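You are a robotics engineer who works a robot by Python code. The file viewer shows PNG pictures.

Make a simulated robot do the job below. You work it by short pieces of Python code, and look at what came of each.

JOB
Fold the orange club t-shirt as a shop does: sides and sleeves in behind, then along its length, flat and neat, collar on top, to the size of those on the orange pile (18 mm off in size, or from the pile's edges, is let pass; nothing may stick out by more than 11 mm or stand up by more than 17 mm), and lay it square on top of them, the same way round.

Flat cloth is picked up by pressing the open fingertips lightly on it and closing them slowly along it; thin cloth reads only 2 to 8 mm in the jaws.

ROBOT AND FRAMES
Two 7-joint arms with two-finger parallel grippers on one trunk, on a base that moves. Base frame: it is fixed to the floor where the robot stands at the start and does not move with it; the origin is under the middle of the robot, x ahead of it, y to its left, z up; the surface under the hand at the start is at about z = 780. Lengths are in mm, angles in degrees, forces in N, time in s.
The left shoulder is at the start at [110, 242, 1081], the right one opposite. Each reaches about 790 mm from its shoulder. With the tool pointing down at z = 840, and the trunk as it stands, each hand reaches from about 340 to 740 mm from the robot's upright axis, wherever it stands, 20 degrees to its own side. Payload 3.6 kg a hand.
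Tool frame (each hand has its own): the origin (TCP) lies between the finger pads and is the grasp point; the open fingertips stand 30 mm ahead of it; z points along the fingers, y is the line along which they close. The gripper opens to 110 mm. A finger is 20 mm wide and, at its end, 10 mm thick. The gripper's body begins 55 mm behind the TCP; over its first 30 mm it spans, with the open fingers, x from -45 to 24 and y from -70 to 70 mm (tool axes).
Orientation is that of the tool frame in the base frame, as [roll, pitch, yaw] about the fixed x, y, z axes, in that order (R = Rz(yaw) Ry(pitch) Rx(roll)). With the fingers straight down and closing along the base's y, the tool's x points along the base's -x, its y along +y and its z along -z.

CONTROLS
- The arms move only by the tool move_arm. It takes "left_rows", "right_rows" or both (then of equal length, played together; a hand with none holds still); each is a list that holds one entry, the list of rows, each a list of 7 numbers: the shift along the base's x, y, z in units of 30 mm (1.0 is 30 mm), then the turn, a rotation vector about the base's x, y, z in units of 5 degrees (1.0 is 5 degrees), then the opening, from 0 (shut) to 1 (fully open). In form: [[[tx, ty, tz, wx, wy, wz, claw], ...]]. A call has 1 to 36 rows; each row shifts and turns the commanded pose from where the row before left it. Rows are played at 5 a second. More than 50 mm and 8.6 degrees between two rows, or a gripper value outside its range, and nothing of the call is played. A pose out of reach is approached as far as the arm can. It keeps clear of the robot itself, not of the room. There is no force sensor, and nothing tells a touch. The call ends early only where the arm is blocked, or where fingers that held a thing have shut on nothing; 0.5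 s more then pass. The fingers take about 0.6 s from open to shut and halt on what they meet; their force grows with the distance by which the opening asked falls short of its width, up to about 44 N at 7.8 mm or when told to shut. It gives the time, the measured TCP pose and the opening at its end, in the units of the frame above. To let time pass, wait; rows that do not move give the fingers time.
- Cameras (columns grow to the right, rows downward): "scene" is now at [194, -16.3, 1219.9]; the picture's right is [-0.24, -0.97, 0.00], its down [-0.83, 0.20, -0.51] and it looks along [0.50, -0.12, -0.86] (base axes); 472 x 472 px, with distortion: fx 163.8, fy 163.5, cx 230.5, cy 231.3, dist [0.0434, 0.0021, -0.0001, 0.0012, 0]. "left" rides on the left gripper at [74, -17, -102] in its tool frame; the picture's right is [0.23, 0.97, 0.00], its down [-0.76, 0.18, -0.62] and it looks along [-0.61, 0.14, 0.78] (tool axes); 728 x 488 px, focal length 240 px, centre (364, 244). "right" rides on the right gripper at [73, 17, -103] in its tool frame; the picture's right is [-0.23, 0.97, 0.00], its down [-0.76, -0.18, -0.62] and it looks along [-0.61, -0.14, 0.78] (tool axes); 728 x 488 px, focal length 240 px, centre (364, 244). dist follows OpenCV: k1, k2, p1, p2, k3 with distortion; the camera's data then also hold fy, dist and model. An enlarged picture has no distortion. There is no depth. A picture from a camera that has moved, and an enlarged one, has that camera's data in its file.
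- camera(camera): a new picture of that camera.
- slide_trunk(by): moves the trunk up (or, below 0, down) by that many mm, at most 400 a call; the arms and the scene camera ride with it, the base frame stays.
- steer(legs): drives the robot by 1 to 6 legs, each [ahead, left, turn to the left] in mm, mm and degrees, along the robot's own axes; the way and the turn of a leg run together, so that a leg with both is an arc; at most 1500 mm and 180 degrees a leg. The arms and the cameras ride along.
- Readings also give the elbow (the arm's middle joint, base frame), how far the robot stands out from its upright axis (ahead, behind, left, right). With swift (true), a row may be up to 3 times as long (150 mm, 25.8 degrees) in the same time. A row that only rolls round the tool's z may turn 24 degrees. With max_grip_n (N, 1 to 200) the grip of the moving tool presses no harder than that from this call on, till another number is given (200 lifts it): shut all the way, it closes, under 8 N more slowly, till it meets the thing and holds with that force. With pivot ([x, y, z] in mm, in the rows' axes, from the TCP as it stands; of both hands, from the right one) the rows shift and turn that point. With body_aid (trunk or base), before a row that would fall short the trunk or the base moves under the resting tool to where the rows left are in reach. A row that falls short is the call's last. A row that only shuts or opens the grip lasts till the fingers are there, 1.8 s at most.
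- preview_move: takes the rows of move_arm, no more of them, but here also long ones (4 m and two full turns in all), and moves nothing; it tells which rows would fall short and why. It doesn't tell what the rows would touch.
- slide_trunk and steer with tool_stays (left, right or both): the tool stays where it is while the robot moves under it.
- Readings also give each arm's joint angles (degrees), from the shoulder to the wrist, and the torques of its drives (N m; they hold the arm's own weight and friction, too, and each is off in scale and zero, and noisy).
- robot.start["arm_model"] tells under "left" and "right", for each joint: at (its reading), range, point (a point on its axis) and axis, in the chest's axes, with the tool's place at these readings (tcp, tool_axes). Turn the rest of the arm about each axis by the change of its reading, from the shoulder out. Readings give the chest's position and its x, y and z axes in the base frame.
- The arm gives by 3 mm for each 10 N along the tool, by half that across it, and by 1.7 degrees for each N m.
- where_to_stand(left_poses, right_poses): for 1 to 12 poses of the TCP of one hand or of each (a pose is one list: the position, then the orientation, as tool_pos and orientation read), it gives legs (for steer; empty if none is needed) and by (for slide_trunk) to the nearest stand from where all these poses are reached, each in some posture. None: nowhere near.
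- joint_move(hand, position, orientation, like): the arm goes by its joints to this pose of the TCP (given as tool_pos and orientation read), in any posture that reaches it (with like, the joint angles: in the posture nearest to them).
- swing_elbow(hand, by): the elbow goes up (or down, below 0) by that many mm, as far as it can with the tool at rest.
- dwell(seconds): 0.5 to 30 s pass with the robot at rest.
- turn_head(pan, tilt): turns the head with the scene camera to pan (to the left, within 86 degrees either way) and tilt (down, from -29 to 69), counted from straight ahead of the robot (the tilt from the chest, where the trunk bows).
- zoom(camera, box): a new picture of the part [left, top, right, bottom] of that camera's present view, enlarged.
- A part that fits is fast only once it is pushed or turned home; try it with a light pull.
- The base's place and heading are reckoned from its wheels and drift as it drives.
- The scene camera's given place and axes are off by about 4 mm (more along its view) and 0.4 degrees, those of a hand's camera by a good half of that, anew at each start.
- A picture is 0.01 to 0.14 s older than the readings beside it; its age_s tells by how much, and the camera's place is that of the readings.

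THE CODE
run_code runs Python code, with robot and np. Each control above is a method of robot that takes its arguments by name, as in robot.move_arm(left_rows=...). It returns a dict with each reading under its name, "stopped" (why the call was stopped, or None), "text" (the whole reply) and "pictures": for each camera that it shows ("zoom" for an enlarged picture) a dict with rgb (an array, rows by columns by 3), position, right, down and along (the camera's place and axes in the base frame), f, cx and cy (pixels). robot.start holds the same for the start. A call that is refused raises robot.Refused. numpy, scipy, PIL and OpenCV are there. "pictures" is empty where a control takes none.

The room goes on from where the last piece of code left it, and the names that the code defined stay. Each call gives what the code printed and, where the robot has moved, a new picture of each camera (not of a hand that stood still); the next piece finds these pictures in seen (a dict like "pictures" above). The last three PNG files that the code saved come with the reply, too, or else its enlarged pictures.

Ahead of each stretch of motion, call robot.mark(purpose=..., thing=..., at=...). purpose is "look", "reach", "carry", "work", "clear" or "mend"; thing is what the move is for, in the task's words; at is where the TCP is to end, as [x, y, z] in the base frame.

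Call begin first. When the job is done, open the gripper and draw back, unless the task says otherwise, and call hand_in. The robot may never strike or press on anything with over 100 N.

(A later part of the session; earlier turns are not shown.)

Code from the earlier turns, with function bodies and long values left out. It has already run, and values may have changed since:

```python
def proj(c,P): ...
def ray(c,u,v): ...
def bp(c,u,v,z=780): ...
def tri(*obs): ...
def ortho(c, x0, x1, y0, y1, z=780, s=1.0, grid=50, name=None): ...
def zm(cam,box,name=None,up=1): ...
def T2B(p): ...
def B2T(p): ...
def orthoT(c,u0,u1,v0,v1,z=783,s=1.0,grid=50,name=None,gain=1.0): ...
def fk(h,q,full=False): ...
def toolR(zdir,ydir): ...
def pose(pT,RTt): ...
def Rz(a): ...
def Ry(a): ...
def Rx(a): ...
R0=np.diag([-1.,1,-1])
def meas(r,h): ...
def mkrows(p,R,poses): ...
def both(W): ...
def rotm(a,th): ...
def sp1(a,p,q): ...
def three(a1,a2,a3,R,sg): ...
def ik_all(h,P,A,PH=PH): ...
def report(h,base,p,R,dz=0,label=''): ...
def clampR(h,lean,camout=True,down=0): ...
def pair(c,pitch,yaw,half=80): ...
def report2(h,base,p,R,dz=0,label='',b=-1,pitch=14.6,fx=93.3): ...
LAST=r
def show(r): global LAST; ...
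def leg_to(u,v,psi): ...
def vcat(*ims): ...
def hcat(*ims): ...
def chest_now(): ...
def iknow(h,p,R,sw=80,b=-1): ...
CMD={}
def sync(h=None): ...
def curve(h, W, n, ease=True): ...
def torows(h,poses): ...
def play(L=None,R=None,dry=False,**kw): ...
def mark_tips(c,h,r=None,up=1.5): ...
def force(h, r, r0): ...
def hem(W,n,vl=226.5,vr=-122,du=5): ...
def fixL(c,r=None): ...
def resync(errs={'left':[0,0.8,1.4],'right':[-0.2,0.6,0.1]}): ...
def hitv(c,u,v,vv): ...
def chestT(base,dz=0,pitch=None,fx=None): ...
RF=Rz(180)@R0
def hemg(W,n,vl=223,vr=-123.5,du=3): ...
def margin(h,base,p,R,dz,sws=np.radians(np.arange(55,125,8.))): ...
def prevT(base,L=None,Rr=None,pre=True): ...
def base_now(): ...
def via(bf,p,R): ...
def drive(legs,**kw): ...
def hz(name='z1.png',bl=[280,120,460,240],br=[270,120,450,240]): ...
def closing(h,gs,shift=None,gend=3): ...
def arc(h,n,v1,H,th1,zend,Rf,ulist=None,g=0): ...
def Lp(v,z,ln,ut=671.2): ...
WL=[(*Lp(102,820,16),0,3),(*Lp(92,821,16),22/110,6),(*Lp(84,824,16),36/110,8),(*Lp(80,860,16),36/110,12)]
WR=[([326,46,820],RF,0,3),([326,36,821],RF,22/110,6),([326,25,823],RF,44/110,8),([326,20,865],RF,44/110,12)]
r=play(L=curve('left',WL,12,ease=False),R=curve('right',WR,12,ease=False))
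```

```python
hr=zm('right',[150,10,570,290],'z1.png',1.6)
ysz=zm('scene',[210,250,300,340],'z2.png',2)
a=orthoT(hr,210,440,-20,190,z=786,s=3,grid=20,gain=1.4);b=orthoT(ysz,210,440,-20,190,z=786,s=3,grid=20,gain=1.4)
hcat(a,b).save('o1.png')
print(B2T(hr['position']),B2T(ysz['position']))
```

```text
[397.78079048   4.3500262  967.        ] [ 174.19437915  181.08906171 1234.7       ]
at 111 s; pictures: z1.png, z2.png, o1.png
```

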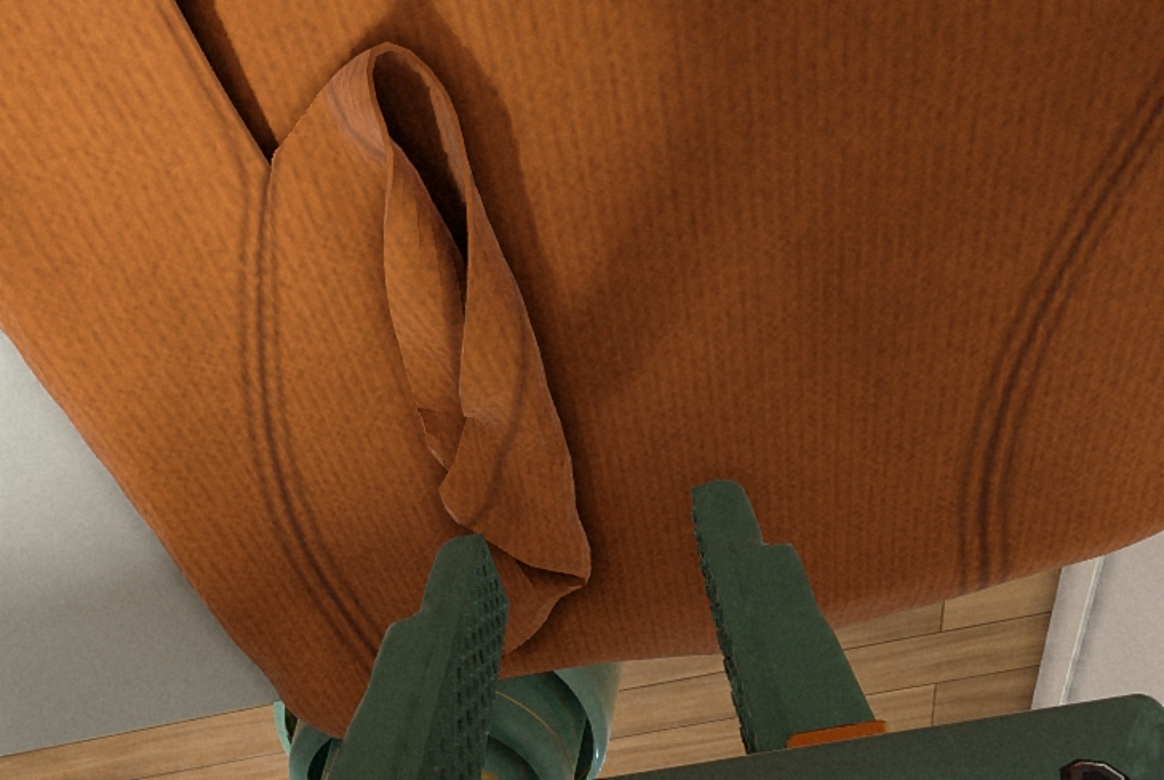

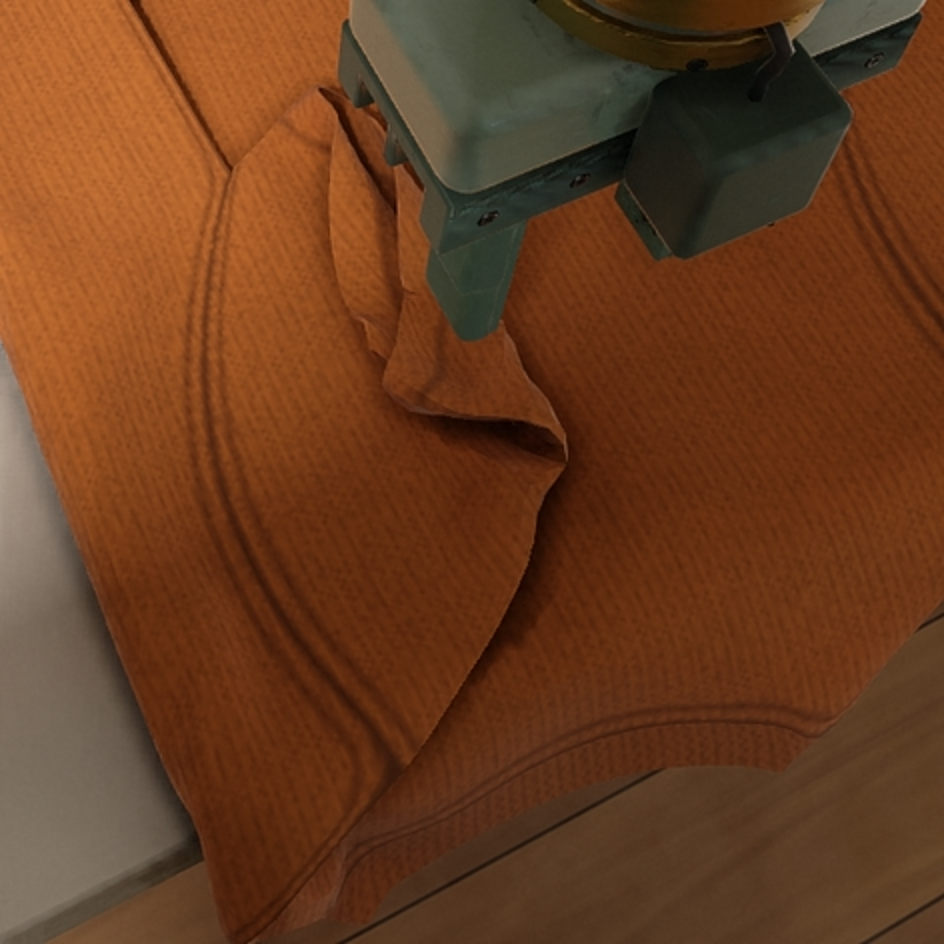

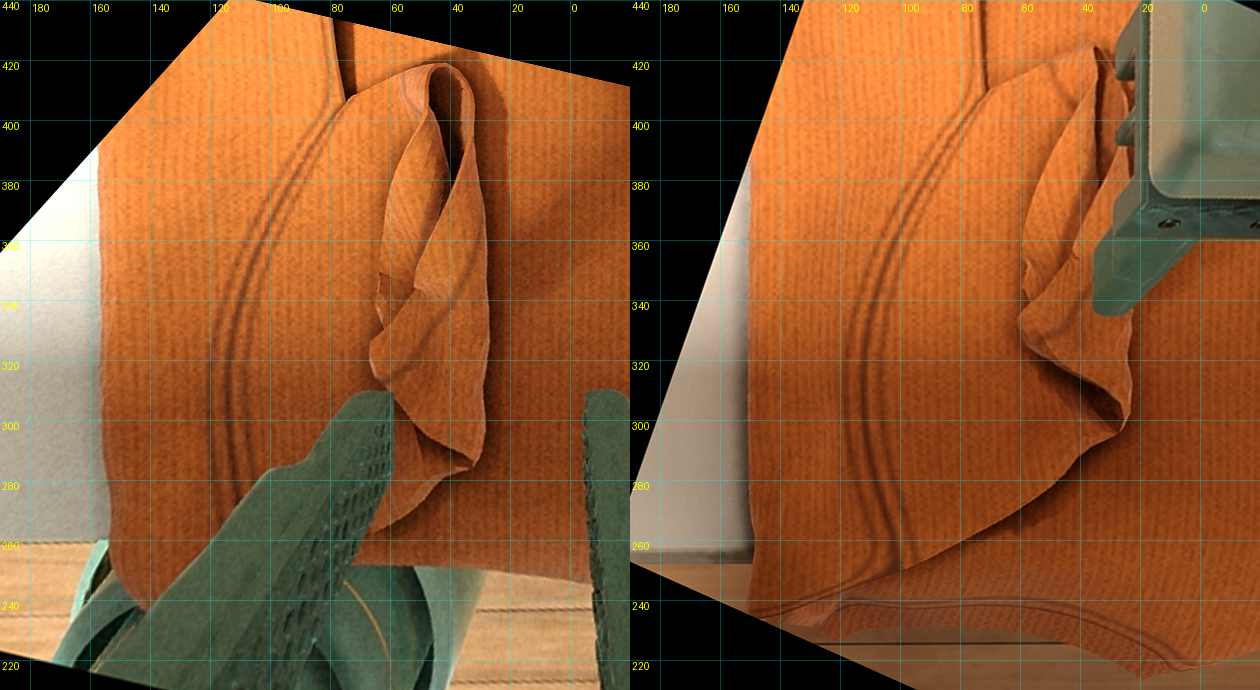

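```python
robot.mark(purpose='mend',thing='turned-back tip of the left sleeve',at=list(T2B([338,48,813])))
r0=LAST
def spread(pad,R,g,d):
    # TCP pose that keeps the pad tip 'pad' fixed; d = unit direction (table frame) from that pad toward the other finger
    y=R[:,1]*np.sign(R[:,1]@np.array(d,float))
    return np.array(pad,float)+y*g/2-30*R[:,2]
Rs_=Rx(-2)@RF;pad=[338,89,781.6]
W=[(spread([334,75,820],Rs_,14,[0,-1,0]),Rs_,14/110,3),(spread([338,89,800],Rs_,13,[0,-1,0]),Rs_,13/110,5),(spread(pad,Rs_,13,[0,-1,0]),Rs_,13/110,8)]
W[0]=(W[0][0],Rs_,13/110,3)
r=play(R=curve('right',W,8));print(force('right',r,r0))
hr=zm('right',[230,60,500,240],'z1.png',1.5)
```

```text
t 112.6 stopped None
left T [662.   79.6 860.6] z [ 0.27  0.   -0.96] x [-0.96 -0.   -0.27] g 35.8 q [101.1, -1.7, -91.7, 40.7, 103.1, -94.1, 90.8] el [ 442.  316. 1063.]
right T [337.   84.7 813.3] z [ 0.   -0.03 -1.  ] x [1. 0. 0.] g 12.7 q [77.5, 21.2, -78.9, 120.0, 116.1, -132.0, -56.2] el [ 241. -177.  951.]
base T [-20.1 256.4] -17.9 chest [  66.7  224.9 1086.9] pitch -14.5 out [730.0, 320.0, 300.0, 390.0]
 err left [-1.   2.2  1.9] [-0.   0.1  0.1] tq [17.6, -1.02, 4.86, 0.13, -0.29, 0.01, -0.03]
 err right [-1.   1.1  1.5] [0.1 0.  0.1] tq [11.85, -0.78, 5.35, 1.43, -0.14, -0.07, 0.01]
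[-0.8 -0.9  1.8]
at 113 s; pictures: scene, right, z1.png
```

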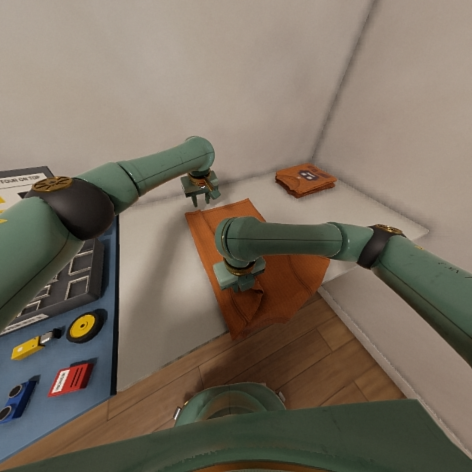

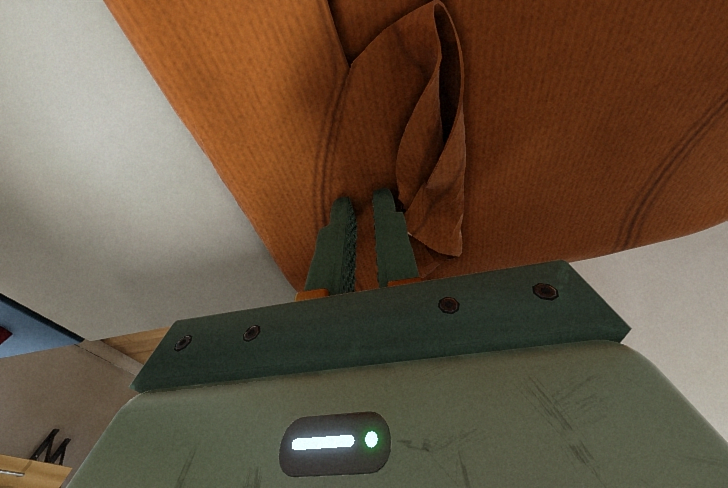

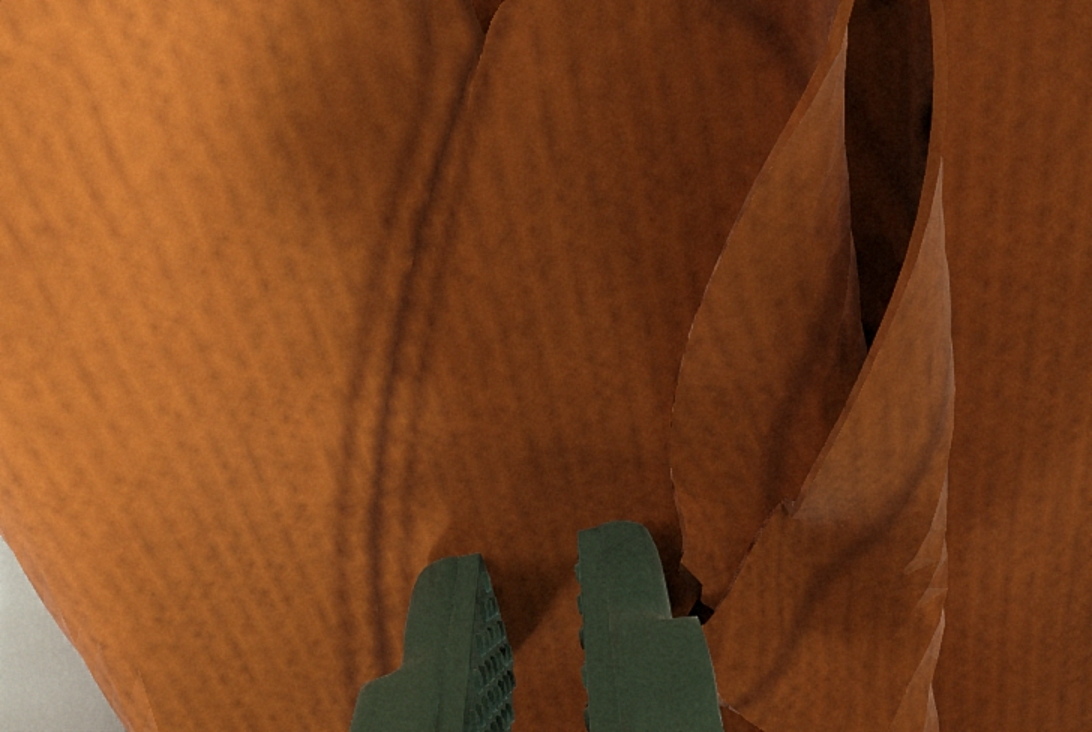

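```python
pad=[338,89,781.0]
P=[(spread(pad,Rs_,g,[0,-1,0]),Rs_,g/110) for g in (20,28,37,46,55,64,73,81,86)]
r=play(R=P);print(force('right',r,r0))
hr=zm('right',[200,20,530,240],'z1.png',1.5)
```

```text
t 114.7 stopped None
left T [662.   79.8 860.4] z [ 0.27 -0.   -0.96] x [-0.96 -0.   -0.27] g 35.8 q [101.1, -1.7, -91.6, 40.7, 103.1, -94.2, 90.8] el [ 442.  316. 1063.]
right T [336.6  49.5 814.1] z [ 0.   -0.03 -1.  ] x [1. 0. 0.] g 85.7 q [76.5, 27.5, -76.6, 122.3, 115.8, -131.5, -60.9] el [ 220. -204.  952.]
base T [-20.1 256.4] -17.9 chest [  67.   225.1 1086.8] pitch -14.6 out [730.0, 320.0, 300.0, 430.0]
 err left [-0.9  2.4  1.7] [-0.1  0.1  0.1] tq [18.01, -0.67, 4.79, 0.44, -0.29, -0.02, -0.02]
 err right [-1.4  2.4  1.6] [ 0.1 -0.2  0.1] tq [10.87, 1.32, 4.9, 1.77, -0.15, -0.33, -0.01]
[0.5 2.  3. ]
at 115 s; pictures: scene, right, z1.png
```

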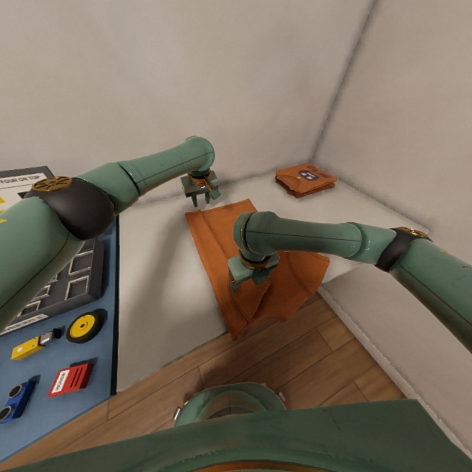

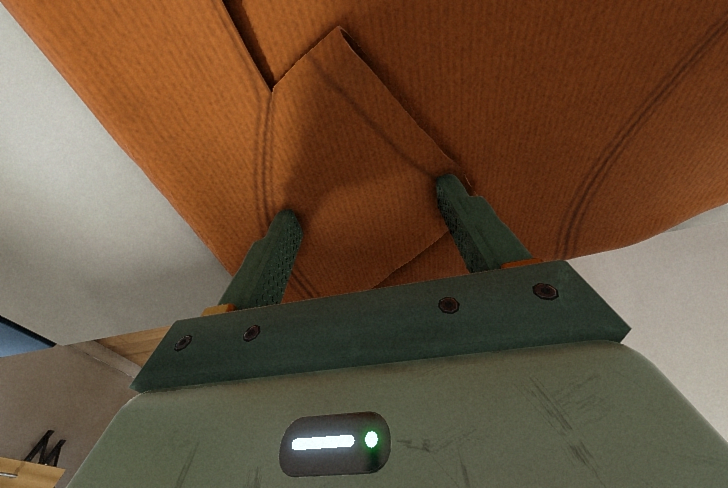

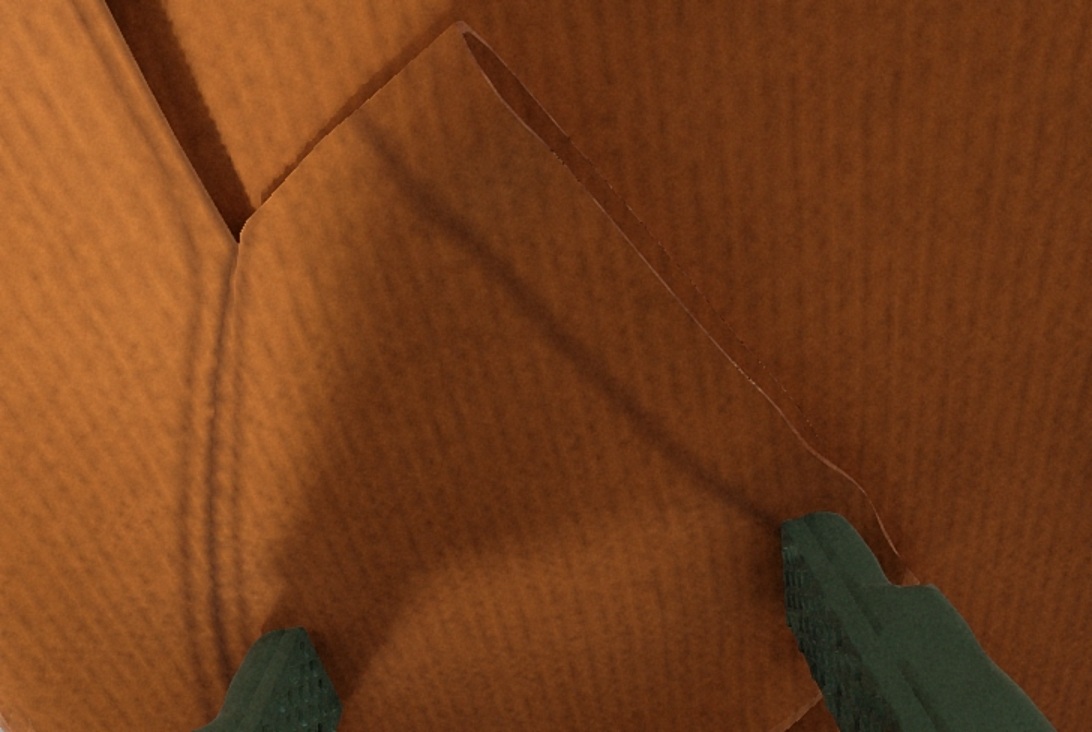

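```python
bf=(-20,-150,18)
pl,Rl=via(bf,[320,-200,872],RF);pr,Rr_=via(bf,[664,-120,872],Ry(-10)@RF);print(pl,pr)
g32=32/110
RL0=CMD['left'][1]
mid=lambda a:Rz(a)@R0
WL=[([640,130,885],Rz(15)@Ry(-12)@R0,g32,3),([500,190,900],mid(70),g32,10),([340,130,890],mid(115),g32,17),(pl,Rl,g32,24)]
WR=[([340,45,850],RF,70/110,2),([430,-70,885],Rz(-14)@RF,50/110,9),(pr,Rr_,23/110,18),(pr,Rr_,23/110,24)]
PL=curve('left',WL,28);PR=curve('right',WR,28)
play(L=PL,R=PR,dry=True)
print(min(np.linalg.norm(a[0]-b[0]) for a,b in zip(PL,PR)))
L=[([500,190,900],mid(70)),([340,130,890],mid(115))]
def fromnow(p,R):
    b=base_now();M=Rz(bf[2]-b[2]);return np.array([bf[0],bf[1],0])+M@(np.array(p,float)-[b[0],b[1],0]),M@R
L=[fromnow(*x) for x in L]+[([320,-200,872],RF),([318,-200,810],RF),([320,-150,865],RF),([322,-50,865],RF),([324,60,822],RF),([330,110,820],RF)]
Rr=[fromnow([430,-70,885],Rz(-14)@RF),fromnow(pr,Rr_),([664,-120,872],Ry(-10)@RF),([664,-120,810],Ry(-10)@RF),([664,-110,835],Ry(-10)@RF),([662,-50,843],Ry(-13)@RF),([662,0,822],Ry(-16)@RF),([662,25,860],Ry(-16)@RF)]
print(prevT(bf,L,Rr))
```

```text
[225.97290981  16.49660248 872.        ] [ 551.53702266 -120.41215701  872.        ]
PREVIEW left hand would fall short: row 16, 17, 18, 19, 20, 21, 22, 23, 24, 25, 26, 27 (row 16: joint 3, 7 at its end (1 is at the shoulder); short by 24.0 mm and 7.0 degrees; the last pose is in reach with the trunk moved by -50.0 mm; with body_aid the robot looks for a place from which the rows are in reach)
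273.1965493126806
left hand would fall short: row 3, 4, 5, 6, 7, 8, 9 (row 3: joint 3, 7 at its end (1 is at the shoulder); short by 94.0 mm and 25.0 degrees; another posture of the arm reaches the last pose; with body_aid the robot looks for a place from which the rows are in reach)
at 115 s; pictures: scene
```

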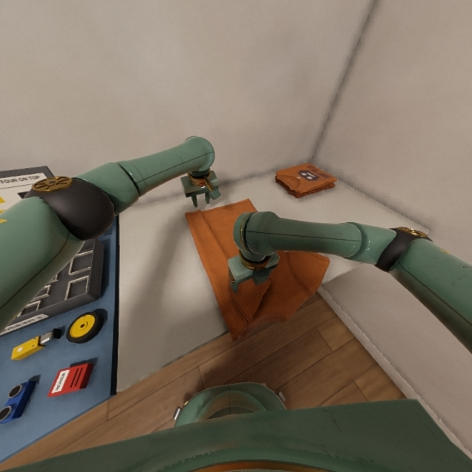

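```python
WL=[([640,125,885],Rz(-25)@Ry(-12)@R0,g32,3),([500,190,900],mid(-100),g32,10),([340,130,890],mid(-170),g32,17),(pl,Rl,g32,23)]
WR=[([340,45,850],RF,70/110,2),([430,-70,885],Rz(-14)@RF,50/110,9),(pr,Rr_,23/110,18),(pr,Rr_,23/110,23)]
PL=curve('left',WL,32);PR=curve('right',WR,32)
play(L=PL,R=PR,dry=True)
L=[fromnow([500,190,900],mid(-100)),fromnow([340,130,890],mid(-170))]+L[2:]
print(prevT(bf,L,Rr))
```

```text
PREVIEW every row is in reach
every row is in reach
at 115 s; pictures: scene
```

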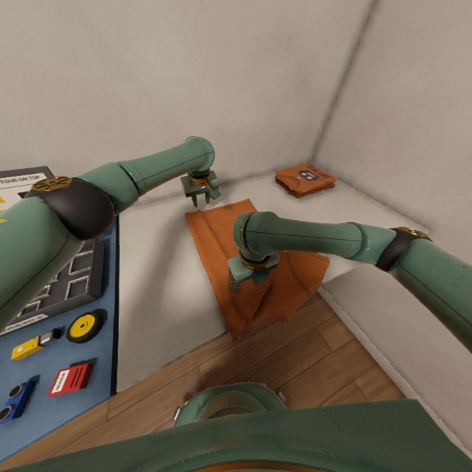

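```python
robot.mark(purpose='reach',thing='right sleeve and right hem corner of the orange t-shirt',at=list(T2B([318,-200,810])))
WR[0]=([340,45,850],RF,86/110,2)
r=play(L=curve('left',WL,32),R=curve('right',WR,32))
if r:
    ys2=zm('scene',[150,170,350,370]);orthoT(ys2,180,760,-260,240,z=786,s=1.8,grid=25,name='o1.png',gain=1.2)
    r=drive([leg_to(*bf)])
    l=fixL(seen['left']);rr=seen['right']
    a=orthoT(rr,600,760,-220,-20,z=782,s=3,grid=20,gain=1.3);b=orthoT(l,240,440,-260,-60,z=782,s=3,grid=20,gain=1.2)
    hcat(a,b).save('o2.png')
    orthoT(seen['scene'],150,900,-650,450,z=782,s=1.1,name='o3.png',gain=1.2)
```

```text
t 121.7 stopped None
left T [225.3  19.3 874.1] z [ 0.  0. -1.] x [ 0.81 -0.58  0.  ] g 32.6 q [86.6, -17.1, -82.4, 98.8, 123.5, -132.9, -36.2] el [386. 249. 998.]
right T [ 550.7 -119.7  872.1] z [ 0.14 -0.1  -0.99] x [ 0.8  -0.57  0.17] g 23.5 q [85.2, 21.5, -59.3, 70.9, 99.3, -124.1, -79.8] el [ 255. -186.  998.]
base T [-20.1 256.4] -17.9 chest [  66.7  224.8 1088. ] pitch -14.5 out [730.0, 320.0, 310.0, 410.0]
 err left [-0.7  2.8  2.1] [ 0.2 -0.1  0.1] tq [9.76, -3.51, 7.69, 1.72, -0.16, 0.03, -0.06]
 err right [-0.9  0.7  0.1] [-0.1  0.3  0.2] tq [17.94, 1.08, 5.69, 2.79, -0.09, -0.04, 0.01]
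t 124.7 stopped None
left T [ 317.4 -195.3  874.3] z [-0.  0. -1.] x [ 1.    0.01 -0.  ] g 32.6 q [86.6, -17.1, -82.4, 98.7, 123.4, -132.8, -36.2] el [310.  86. 998.]
right T [ 661.5 -113.5  872. ] z [ 0.17 -0.   -0.99] x [0.99 0.01 0.17] g 23.5 q [85.2, 21.5, -59.4, 71.0, 99.3, -124.1, -79.7] el [ 463. -343.  998.]
base T [ -16.4 -150.8] 18.5 chest [  67.9 -123.4 1088.1] pitch -14.5 out [730.0, 320.0, 310.0, 410.0]
at 125 s; pictures: scene, right, left, o1.png, o2.png, o3.png
```

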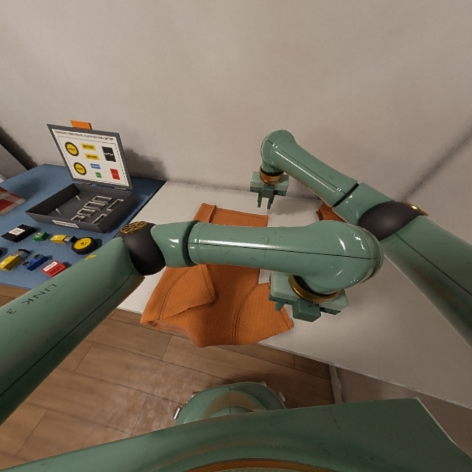

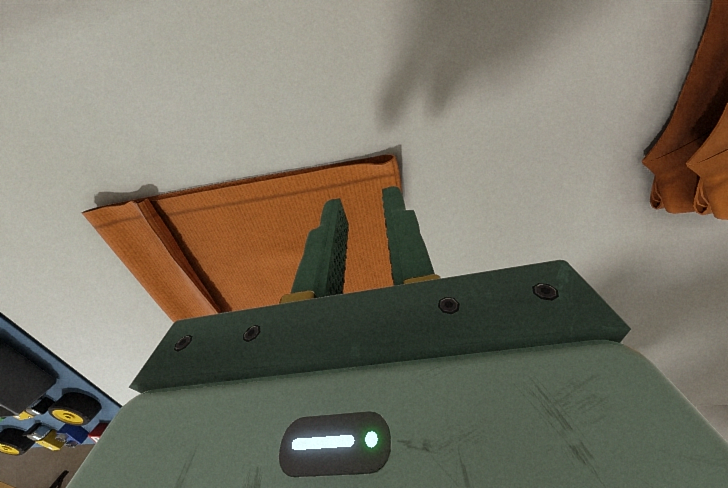

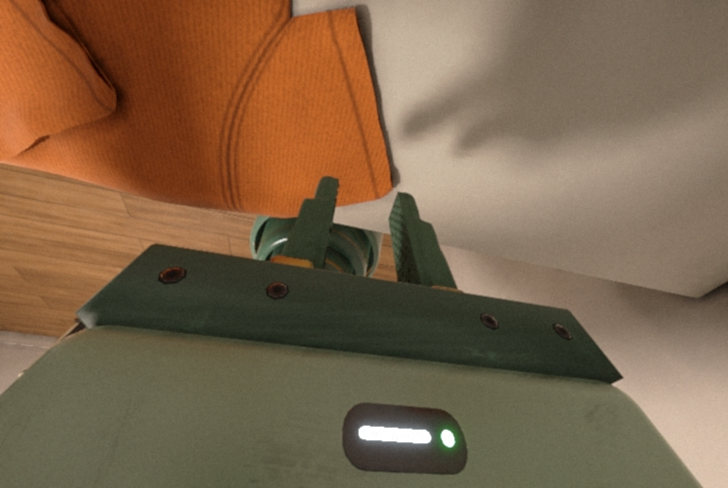

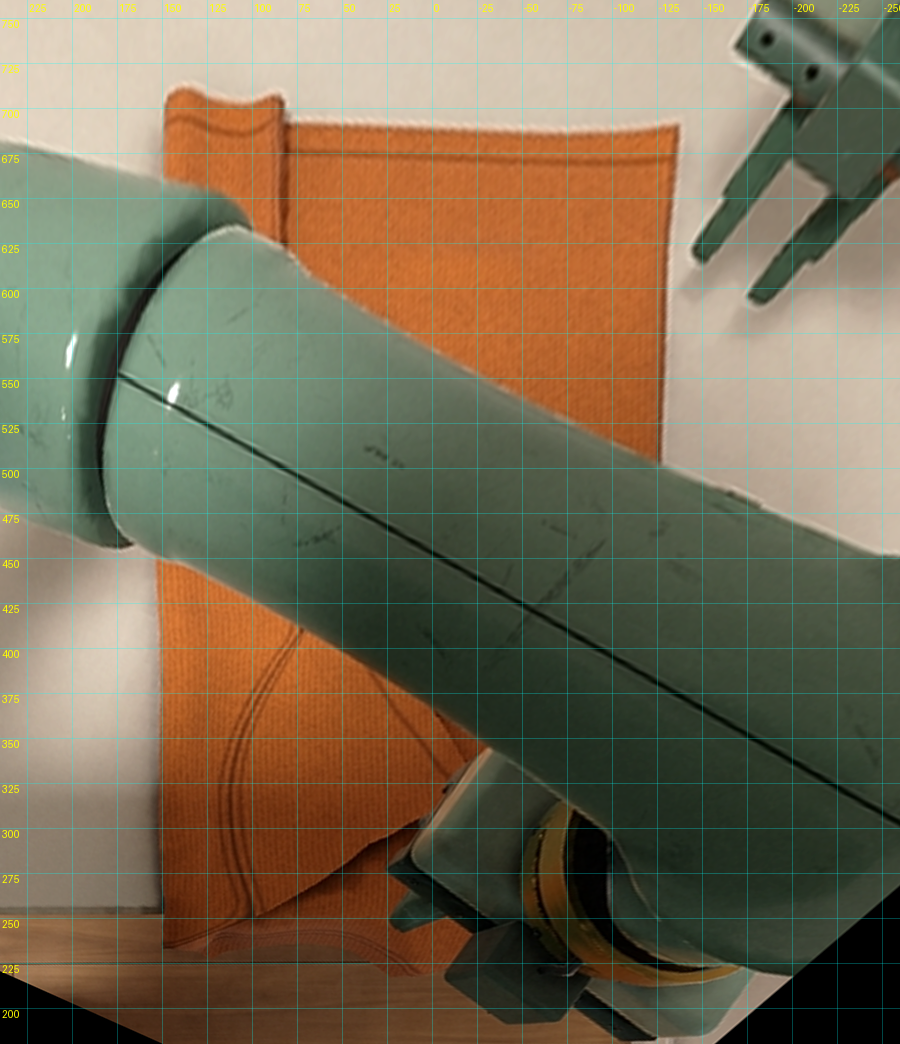

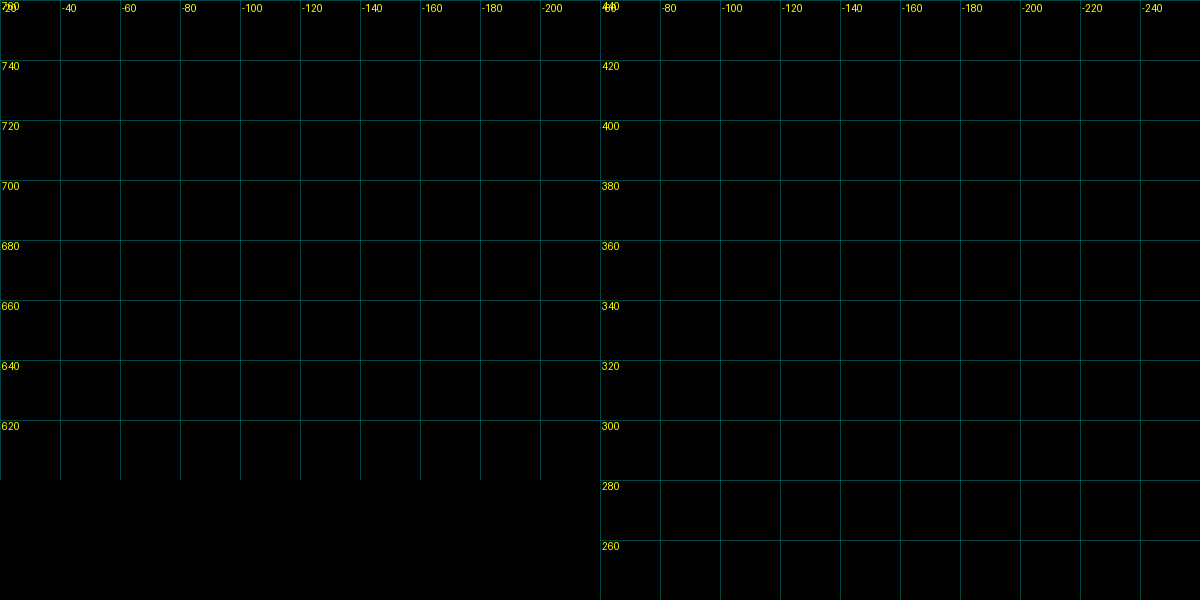

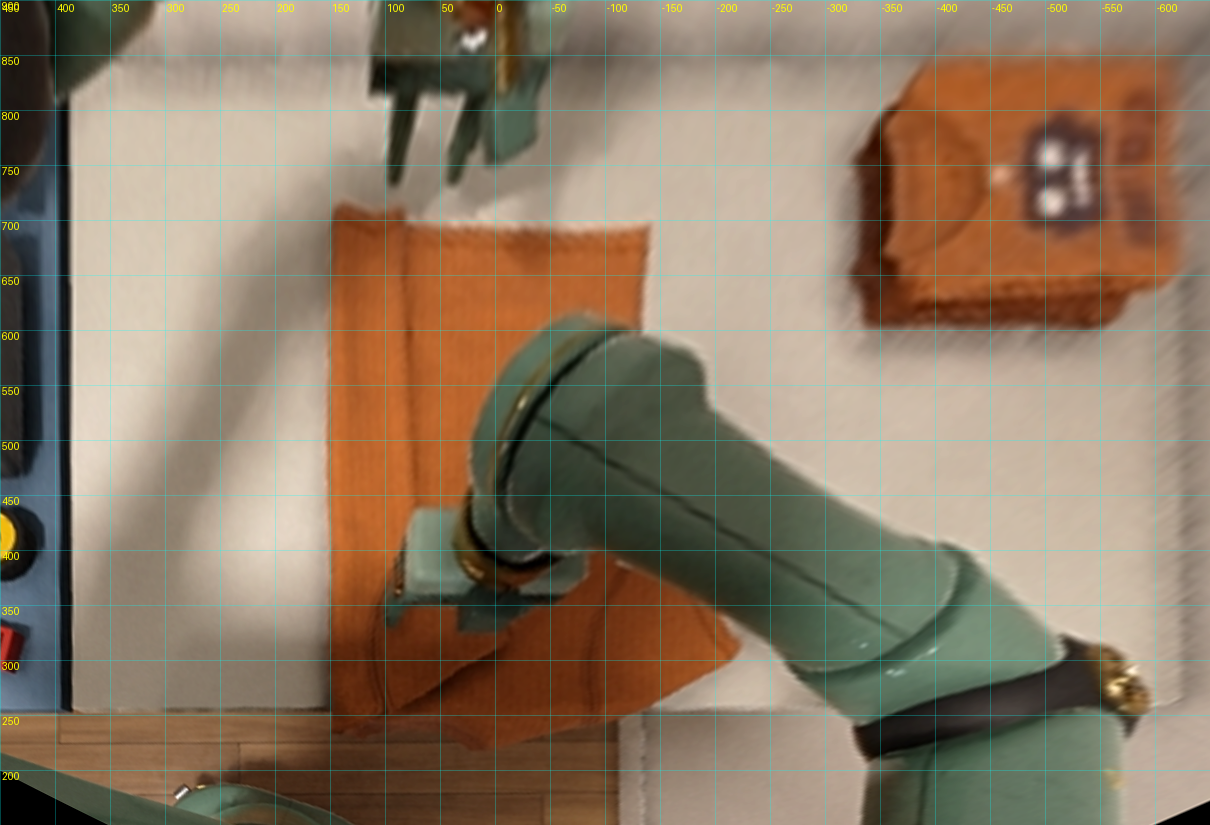

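```python
l=fixL(seen['left']);rr=seen['right']
a=orthoT(rr,560,760,-190,170,z=783,s=2.5,grid=20,gain=1.3);b=orthoT(l,230,430,-250,50,z=782,s=2.5,grid=20,gain=1.2)
vcat(a,b).save('o2.png')
ys2=zm('scene',[120,170,330,380]);orthoT(ys2,180,760,-260,240,z=786,s=1.8,grid=25,name='o1.png',gain=1.2)
hr=zm('right',[330,120,450,200],'z1.png')
```

```text
at 125 s; pictures: o2.png, o1.png, z1.png
```

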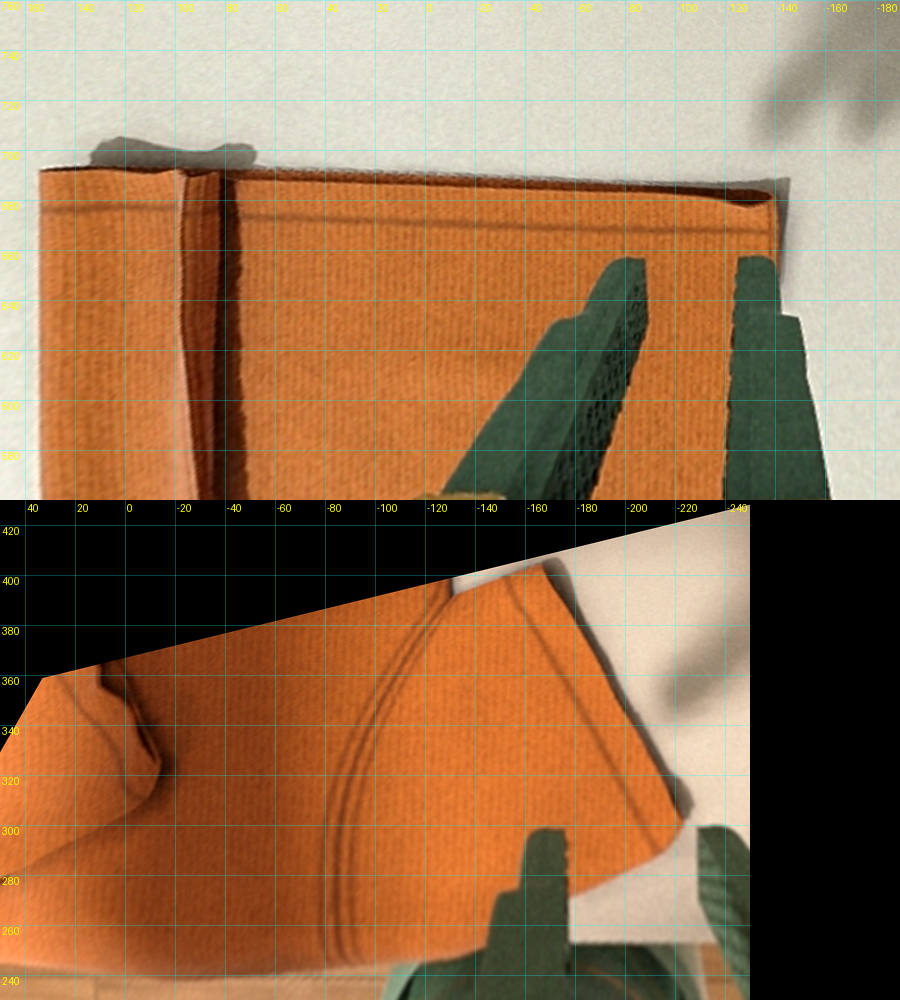

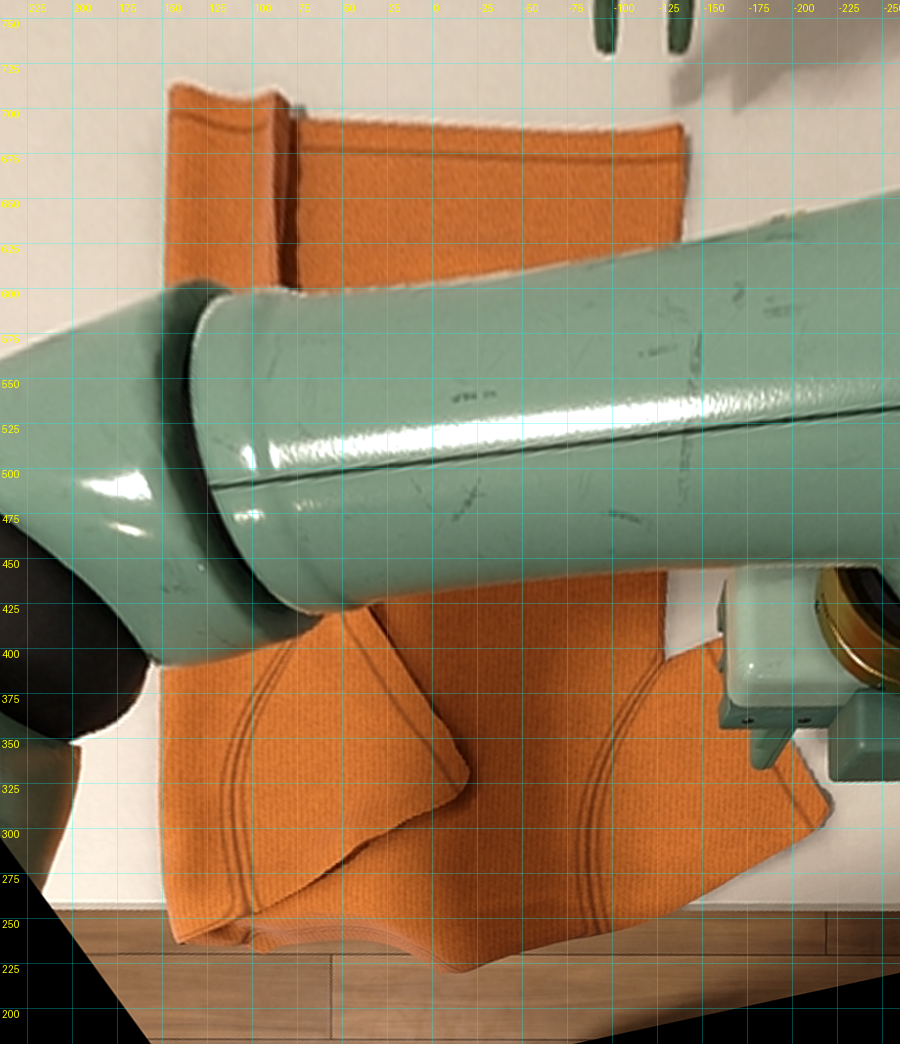

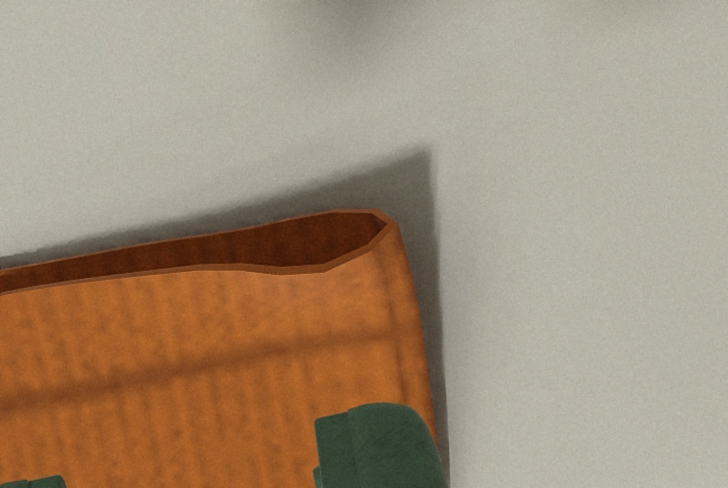

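```python
robot.mark(purpose='reach',thing='right sleeve and right hem corner of the orange t-shirt',at=list(T2B([305,-197,810])))
gL=32.6/110;gR=23.5/110;CMD['left'][2]=gL;CMD['right'][2]=gR
RfR=Ry(-10)@RF
r0=play(L=curve('left',[([306,-199,835],RF,gL),([306,-199,816],RF,gL)],7),R=curve('right',[([658.5,-127.5,835],RfR,gR),([658.5,-127.5,818],RfR,gR)],7))
r=play(L=curve('left',[([306,-199,807.5],RF,gL)],3),R=curve('right',[([658.5,-127.5,810],RfR,gR)],3))
print(force('left',r,r0),force('right',r,r0))
hl,hr=hz()
```

```text
t 126.6 stopped None
left T [ 304.8 -196.4  817.8] z [-0.  0. -1.] x [ 1.  0. -0.] g 32.6 q [76.8, -15.9, -86.8, 99.0, 112.9, -131.5, -39.1] el [291.  87. 950.]
right T [ 657.4 -126.6  818. ] z [ 0.17 -0.   -0.99] x [ 0.99 -0.    0.17] g 23.5 q [78.7, 23.3, -59.4, 72.4, 91.7, -116.8, -83.6] el [ 452. -356.  969.]
base T [ -16.5 -150.5] 18.5 chest [  67.5 -123.1 1088.7] pitch -14.5 out [720.0, 320.0, 310.0, 420.0]
 err left [-1.2  2.6  1.8] [0.2 0.1 0.2] tq [9.83, -5.45, 6.89, 3.32, -0.08, -0.03, 0.01]
 err right [-1.1  0.9  0. ] [-0.2  0.1 -0. ] tq [18.06, 0.46, 5.79, 2.96, -0.2, 0.04, -0.01]
t 127.3 stopped None
left T [ 305.1 -196.4  812.8] z [ 0.  0. -1.] x [1. 0. 0.] g 32.6 q [75.8, -15.7, -87.1, 98.8, 111.4, -131.2, -39.9] el [289.  87. 946.]
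right T [ 657.3 -126.3  812.2] z [ 0.17 -0.   -0.99] x [ 0.99 -0.    0.17] g 23.5 q [78.1, 23.2, -59.4, 71.9, 90.7, -115.7, -84.5] el [ 451. -355.  966.]
base T [ -16.5 -150.4] 18.5 chest [  67.  -123.1 1089. ] pitch -14.4 out [720.0, 320.0, 310.0, 420.0]
 err left [-0.9  2.6  5.3] [ 0.  -0.1  0.2] tq [7.24, -3.48, 3.76, 2.39, 0.37, 0.22, -0.06]
 err right [-1.2  1.2  2.2] [-0.2  0.1 -0. ] tq [15.88, 1.26, 5.35, 2.78, -0.19, 0.12, -0.01]
[ 2.1 -0.6 10.6] [-0.6 -0.2  3.6]
at 127 s; pictures: scene, right, left, z1.png
```

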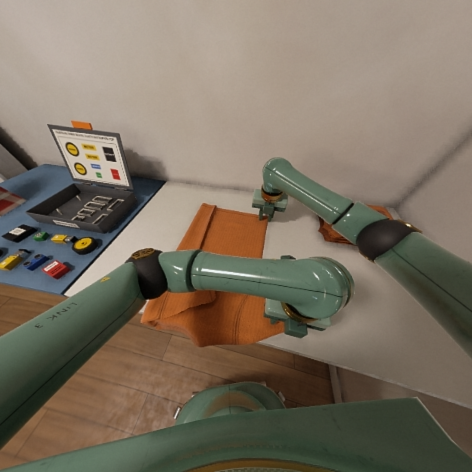

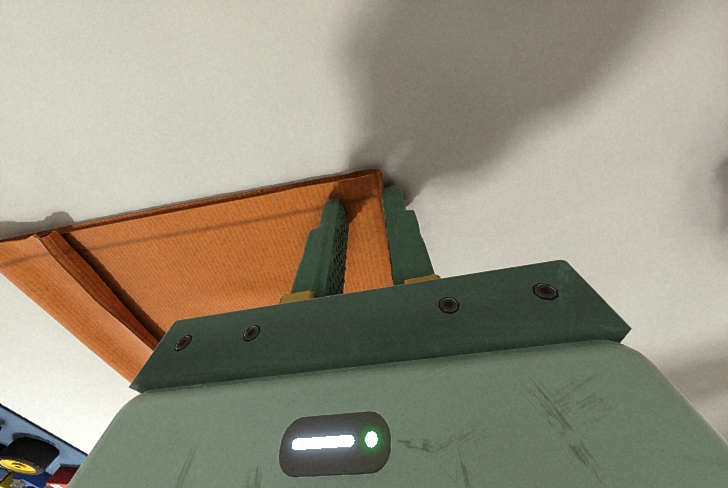

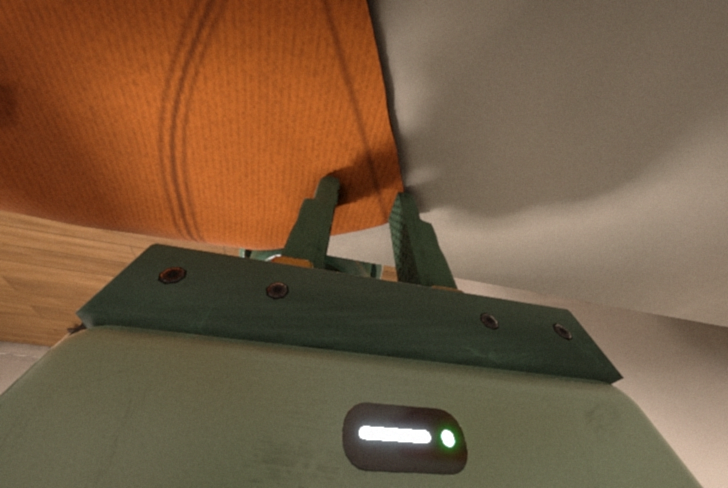

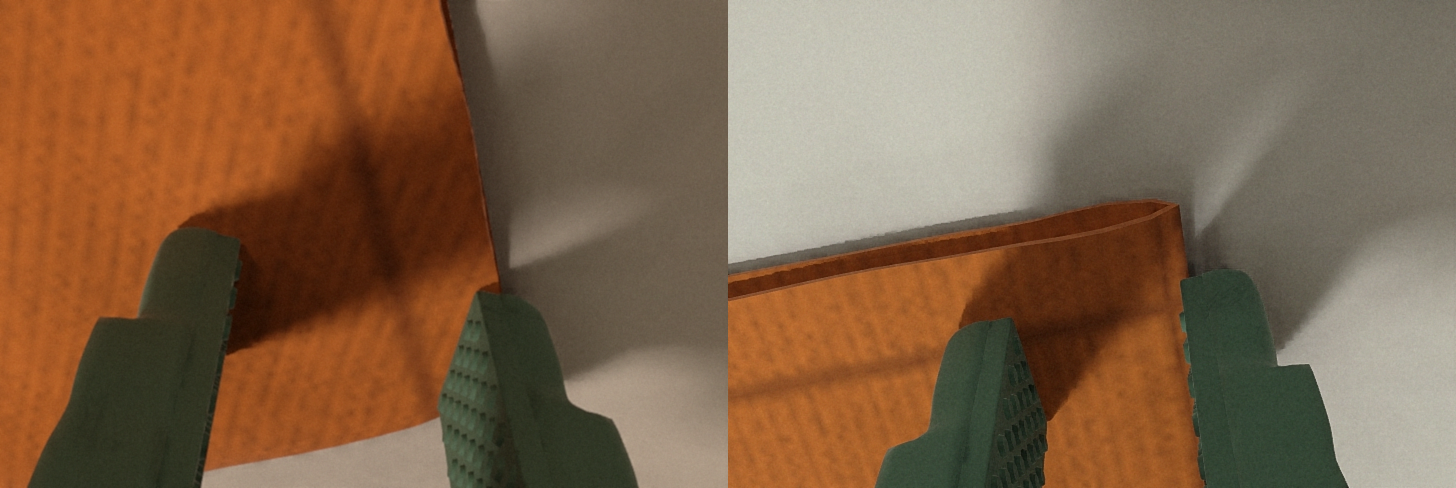

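```python
def closing2(h,gs,shift,dz,gend=3):
    p,R,g0=CMD[h]
    return [(p+np.array(shift,float)*(g0*110-max(g,gend))/2+[0,0,dz],R,g/110) for g in gs]
r=play(L=closing2('left',[29,25.5,22,18.5,15,12,7,0,0],[0,0.65,0],1.6),R=closing2('right',[23.5,23.5,20,16.5,13,9,4,0,0],[0,1,0],-0.5))
print(force('left',r,r0),force('right',r,r0))
hl,hr=hz()
ys2=zm('scene',[120,170,330,380]);orthoT(ys2,180,760,-260,240,z=786,s=1.8,grid=25,name='o1.png',gain=1.2)
```

```text
t 129.3 stopped None
left T [ 304.5 -187.2  813.1] z [ 0.   -0.01 -1.  ] x [1. 0. 0.] g 3.1 q [76.2, -13.8, -86.9, 100.9, 111.7, -130.8, -40.0] el [290.  97. 945.]
right T [ 656.7 -116.8  811.9] z [ 0.17  0.   -0.98] x [ 0.98 -0.    0.17] g 4.6 q [78.4, 21.7, -59.5, 70.7, 90.1, -115.3, -84.4] el [ 452. -348.  966.]
base T [ -16.5 -150.5] 18.5 chest [  66.6 -122.9 1088.8] pitch -14.4 out [720.0, 320.0, 310.0, 410.0]
 err left [-1.5  2.2  4. ] [-0.3 -0.1  0.1] tq [8.97, -3.62, 5.85, 2.9, 0.01, -0.09, -0.03]
 err right [-1.8  0.4  2.4] [ 0.1 -0.  -0.1] tq [14.9, 0.12, 4.25, 2.79, 0.12, 0.34, 0.01]
[ 0.4 -1.4  4.1] [-0.  -1.4  5.7]
at 130 s; pictures: scene, right, left, z1.png, o1.png
```

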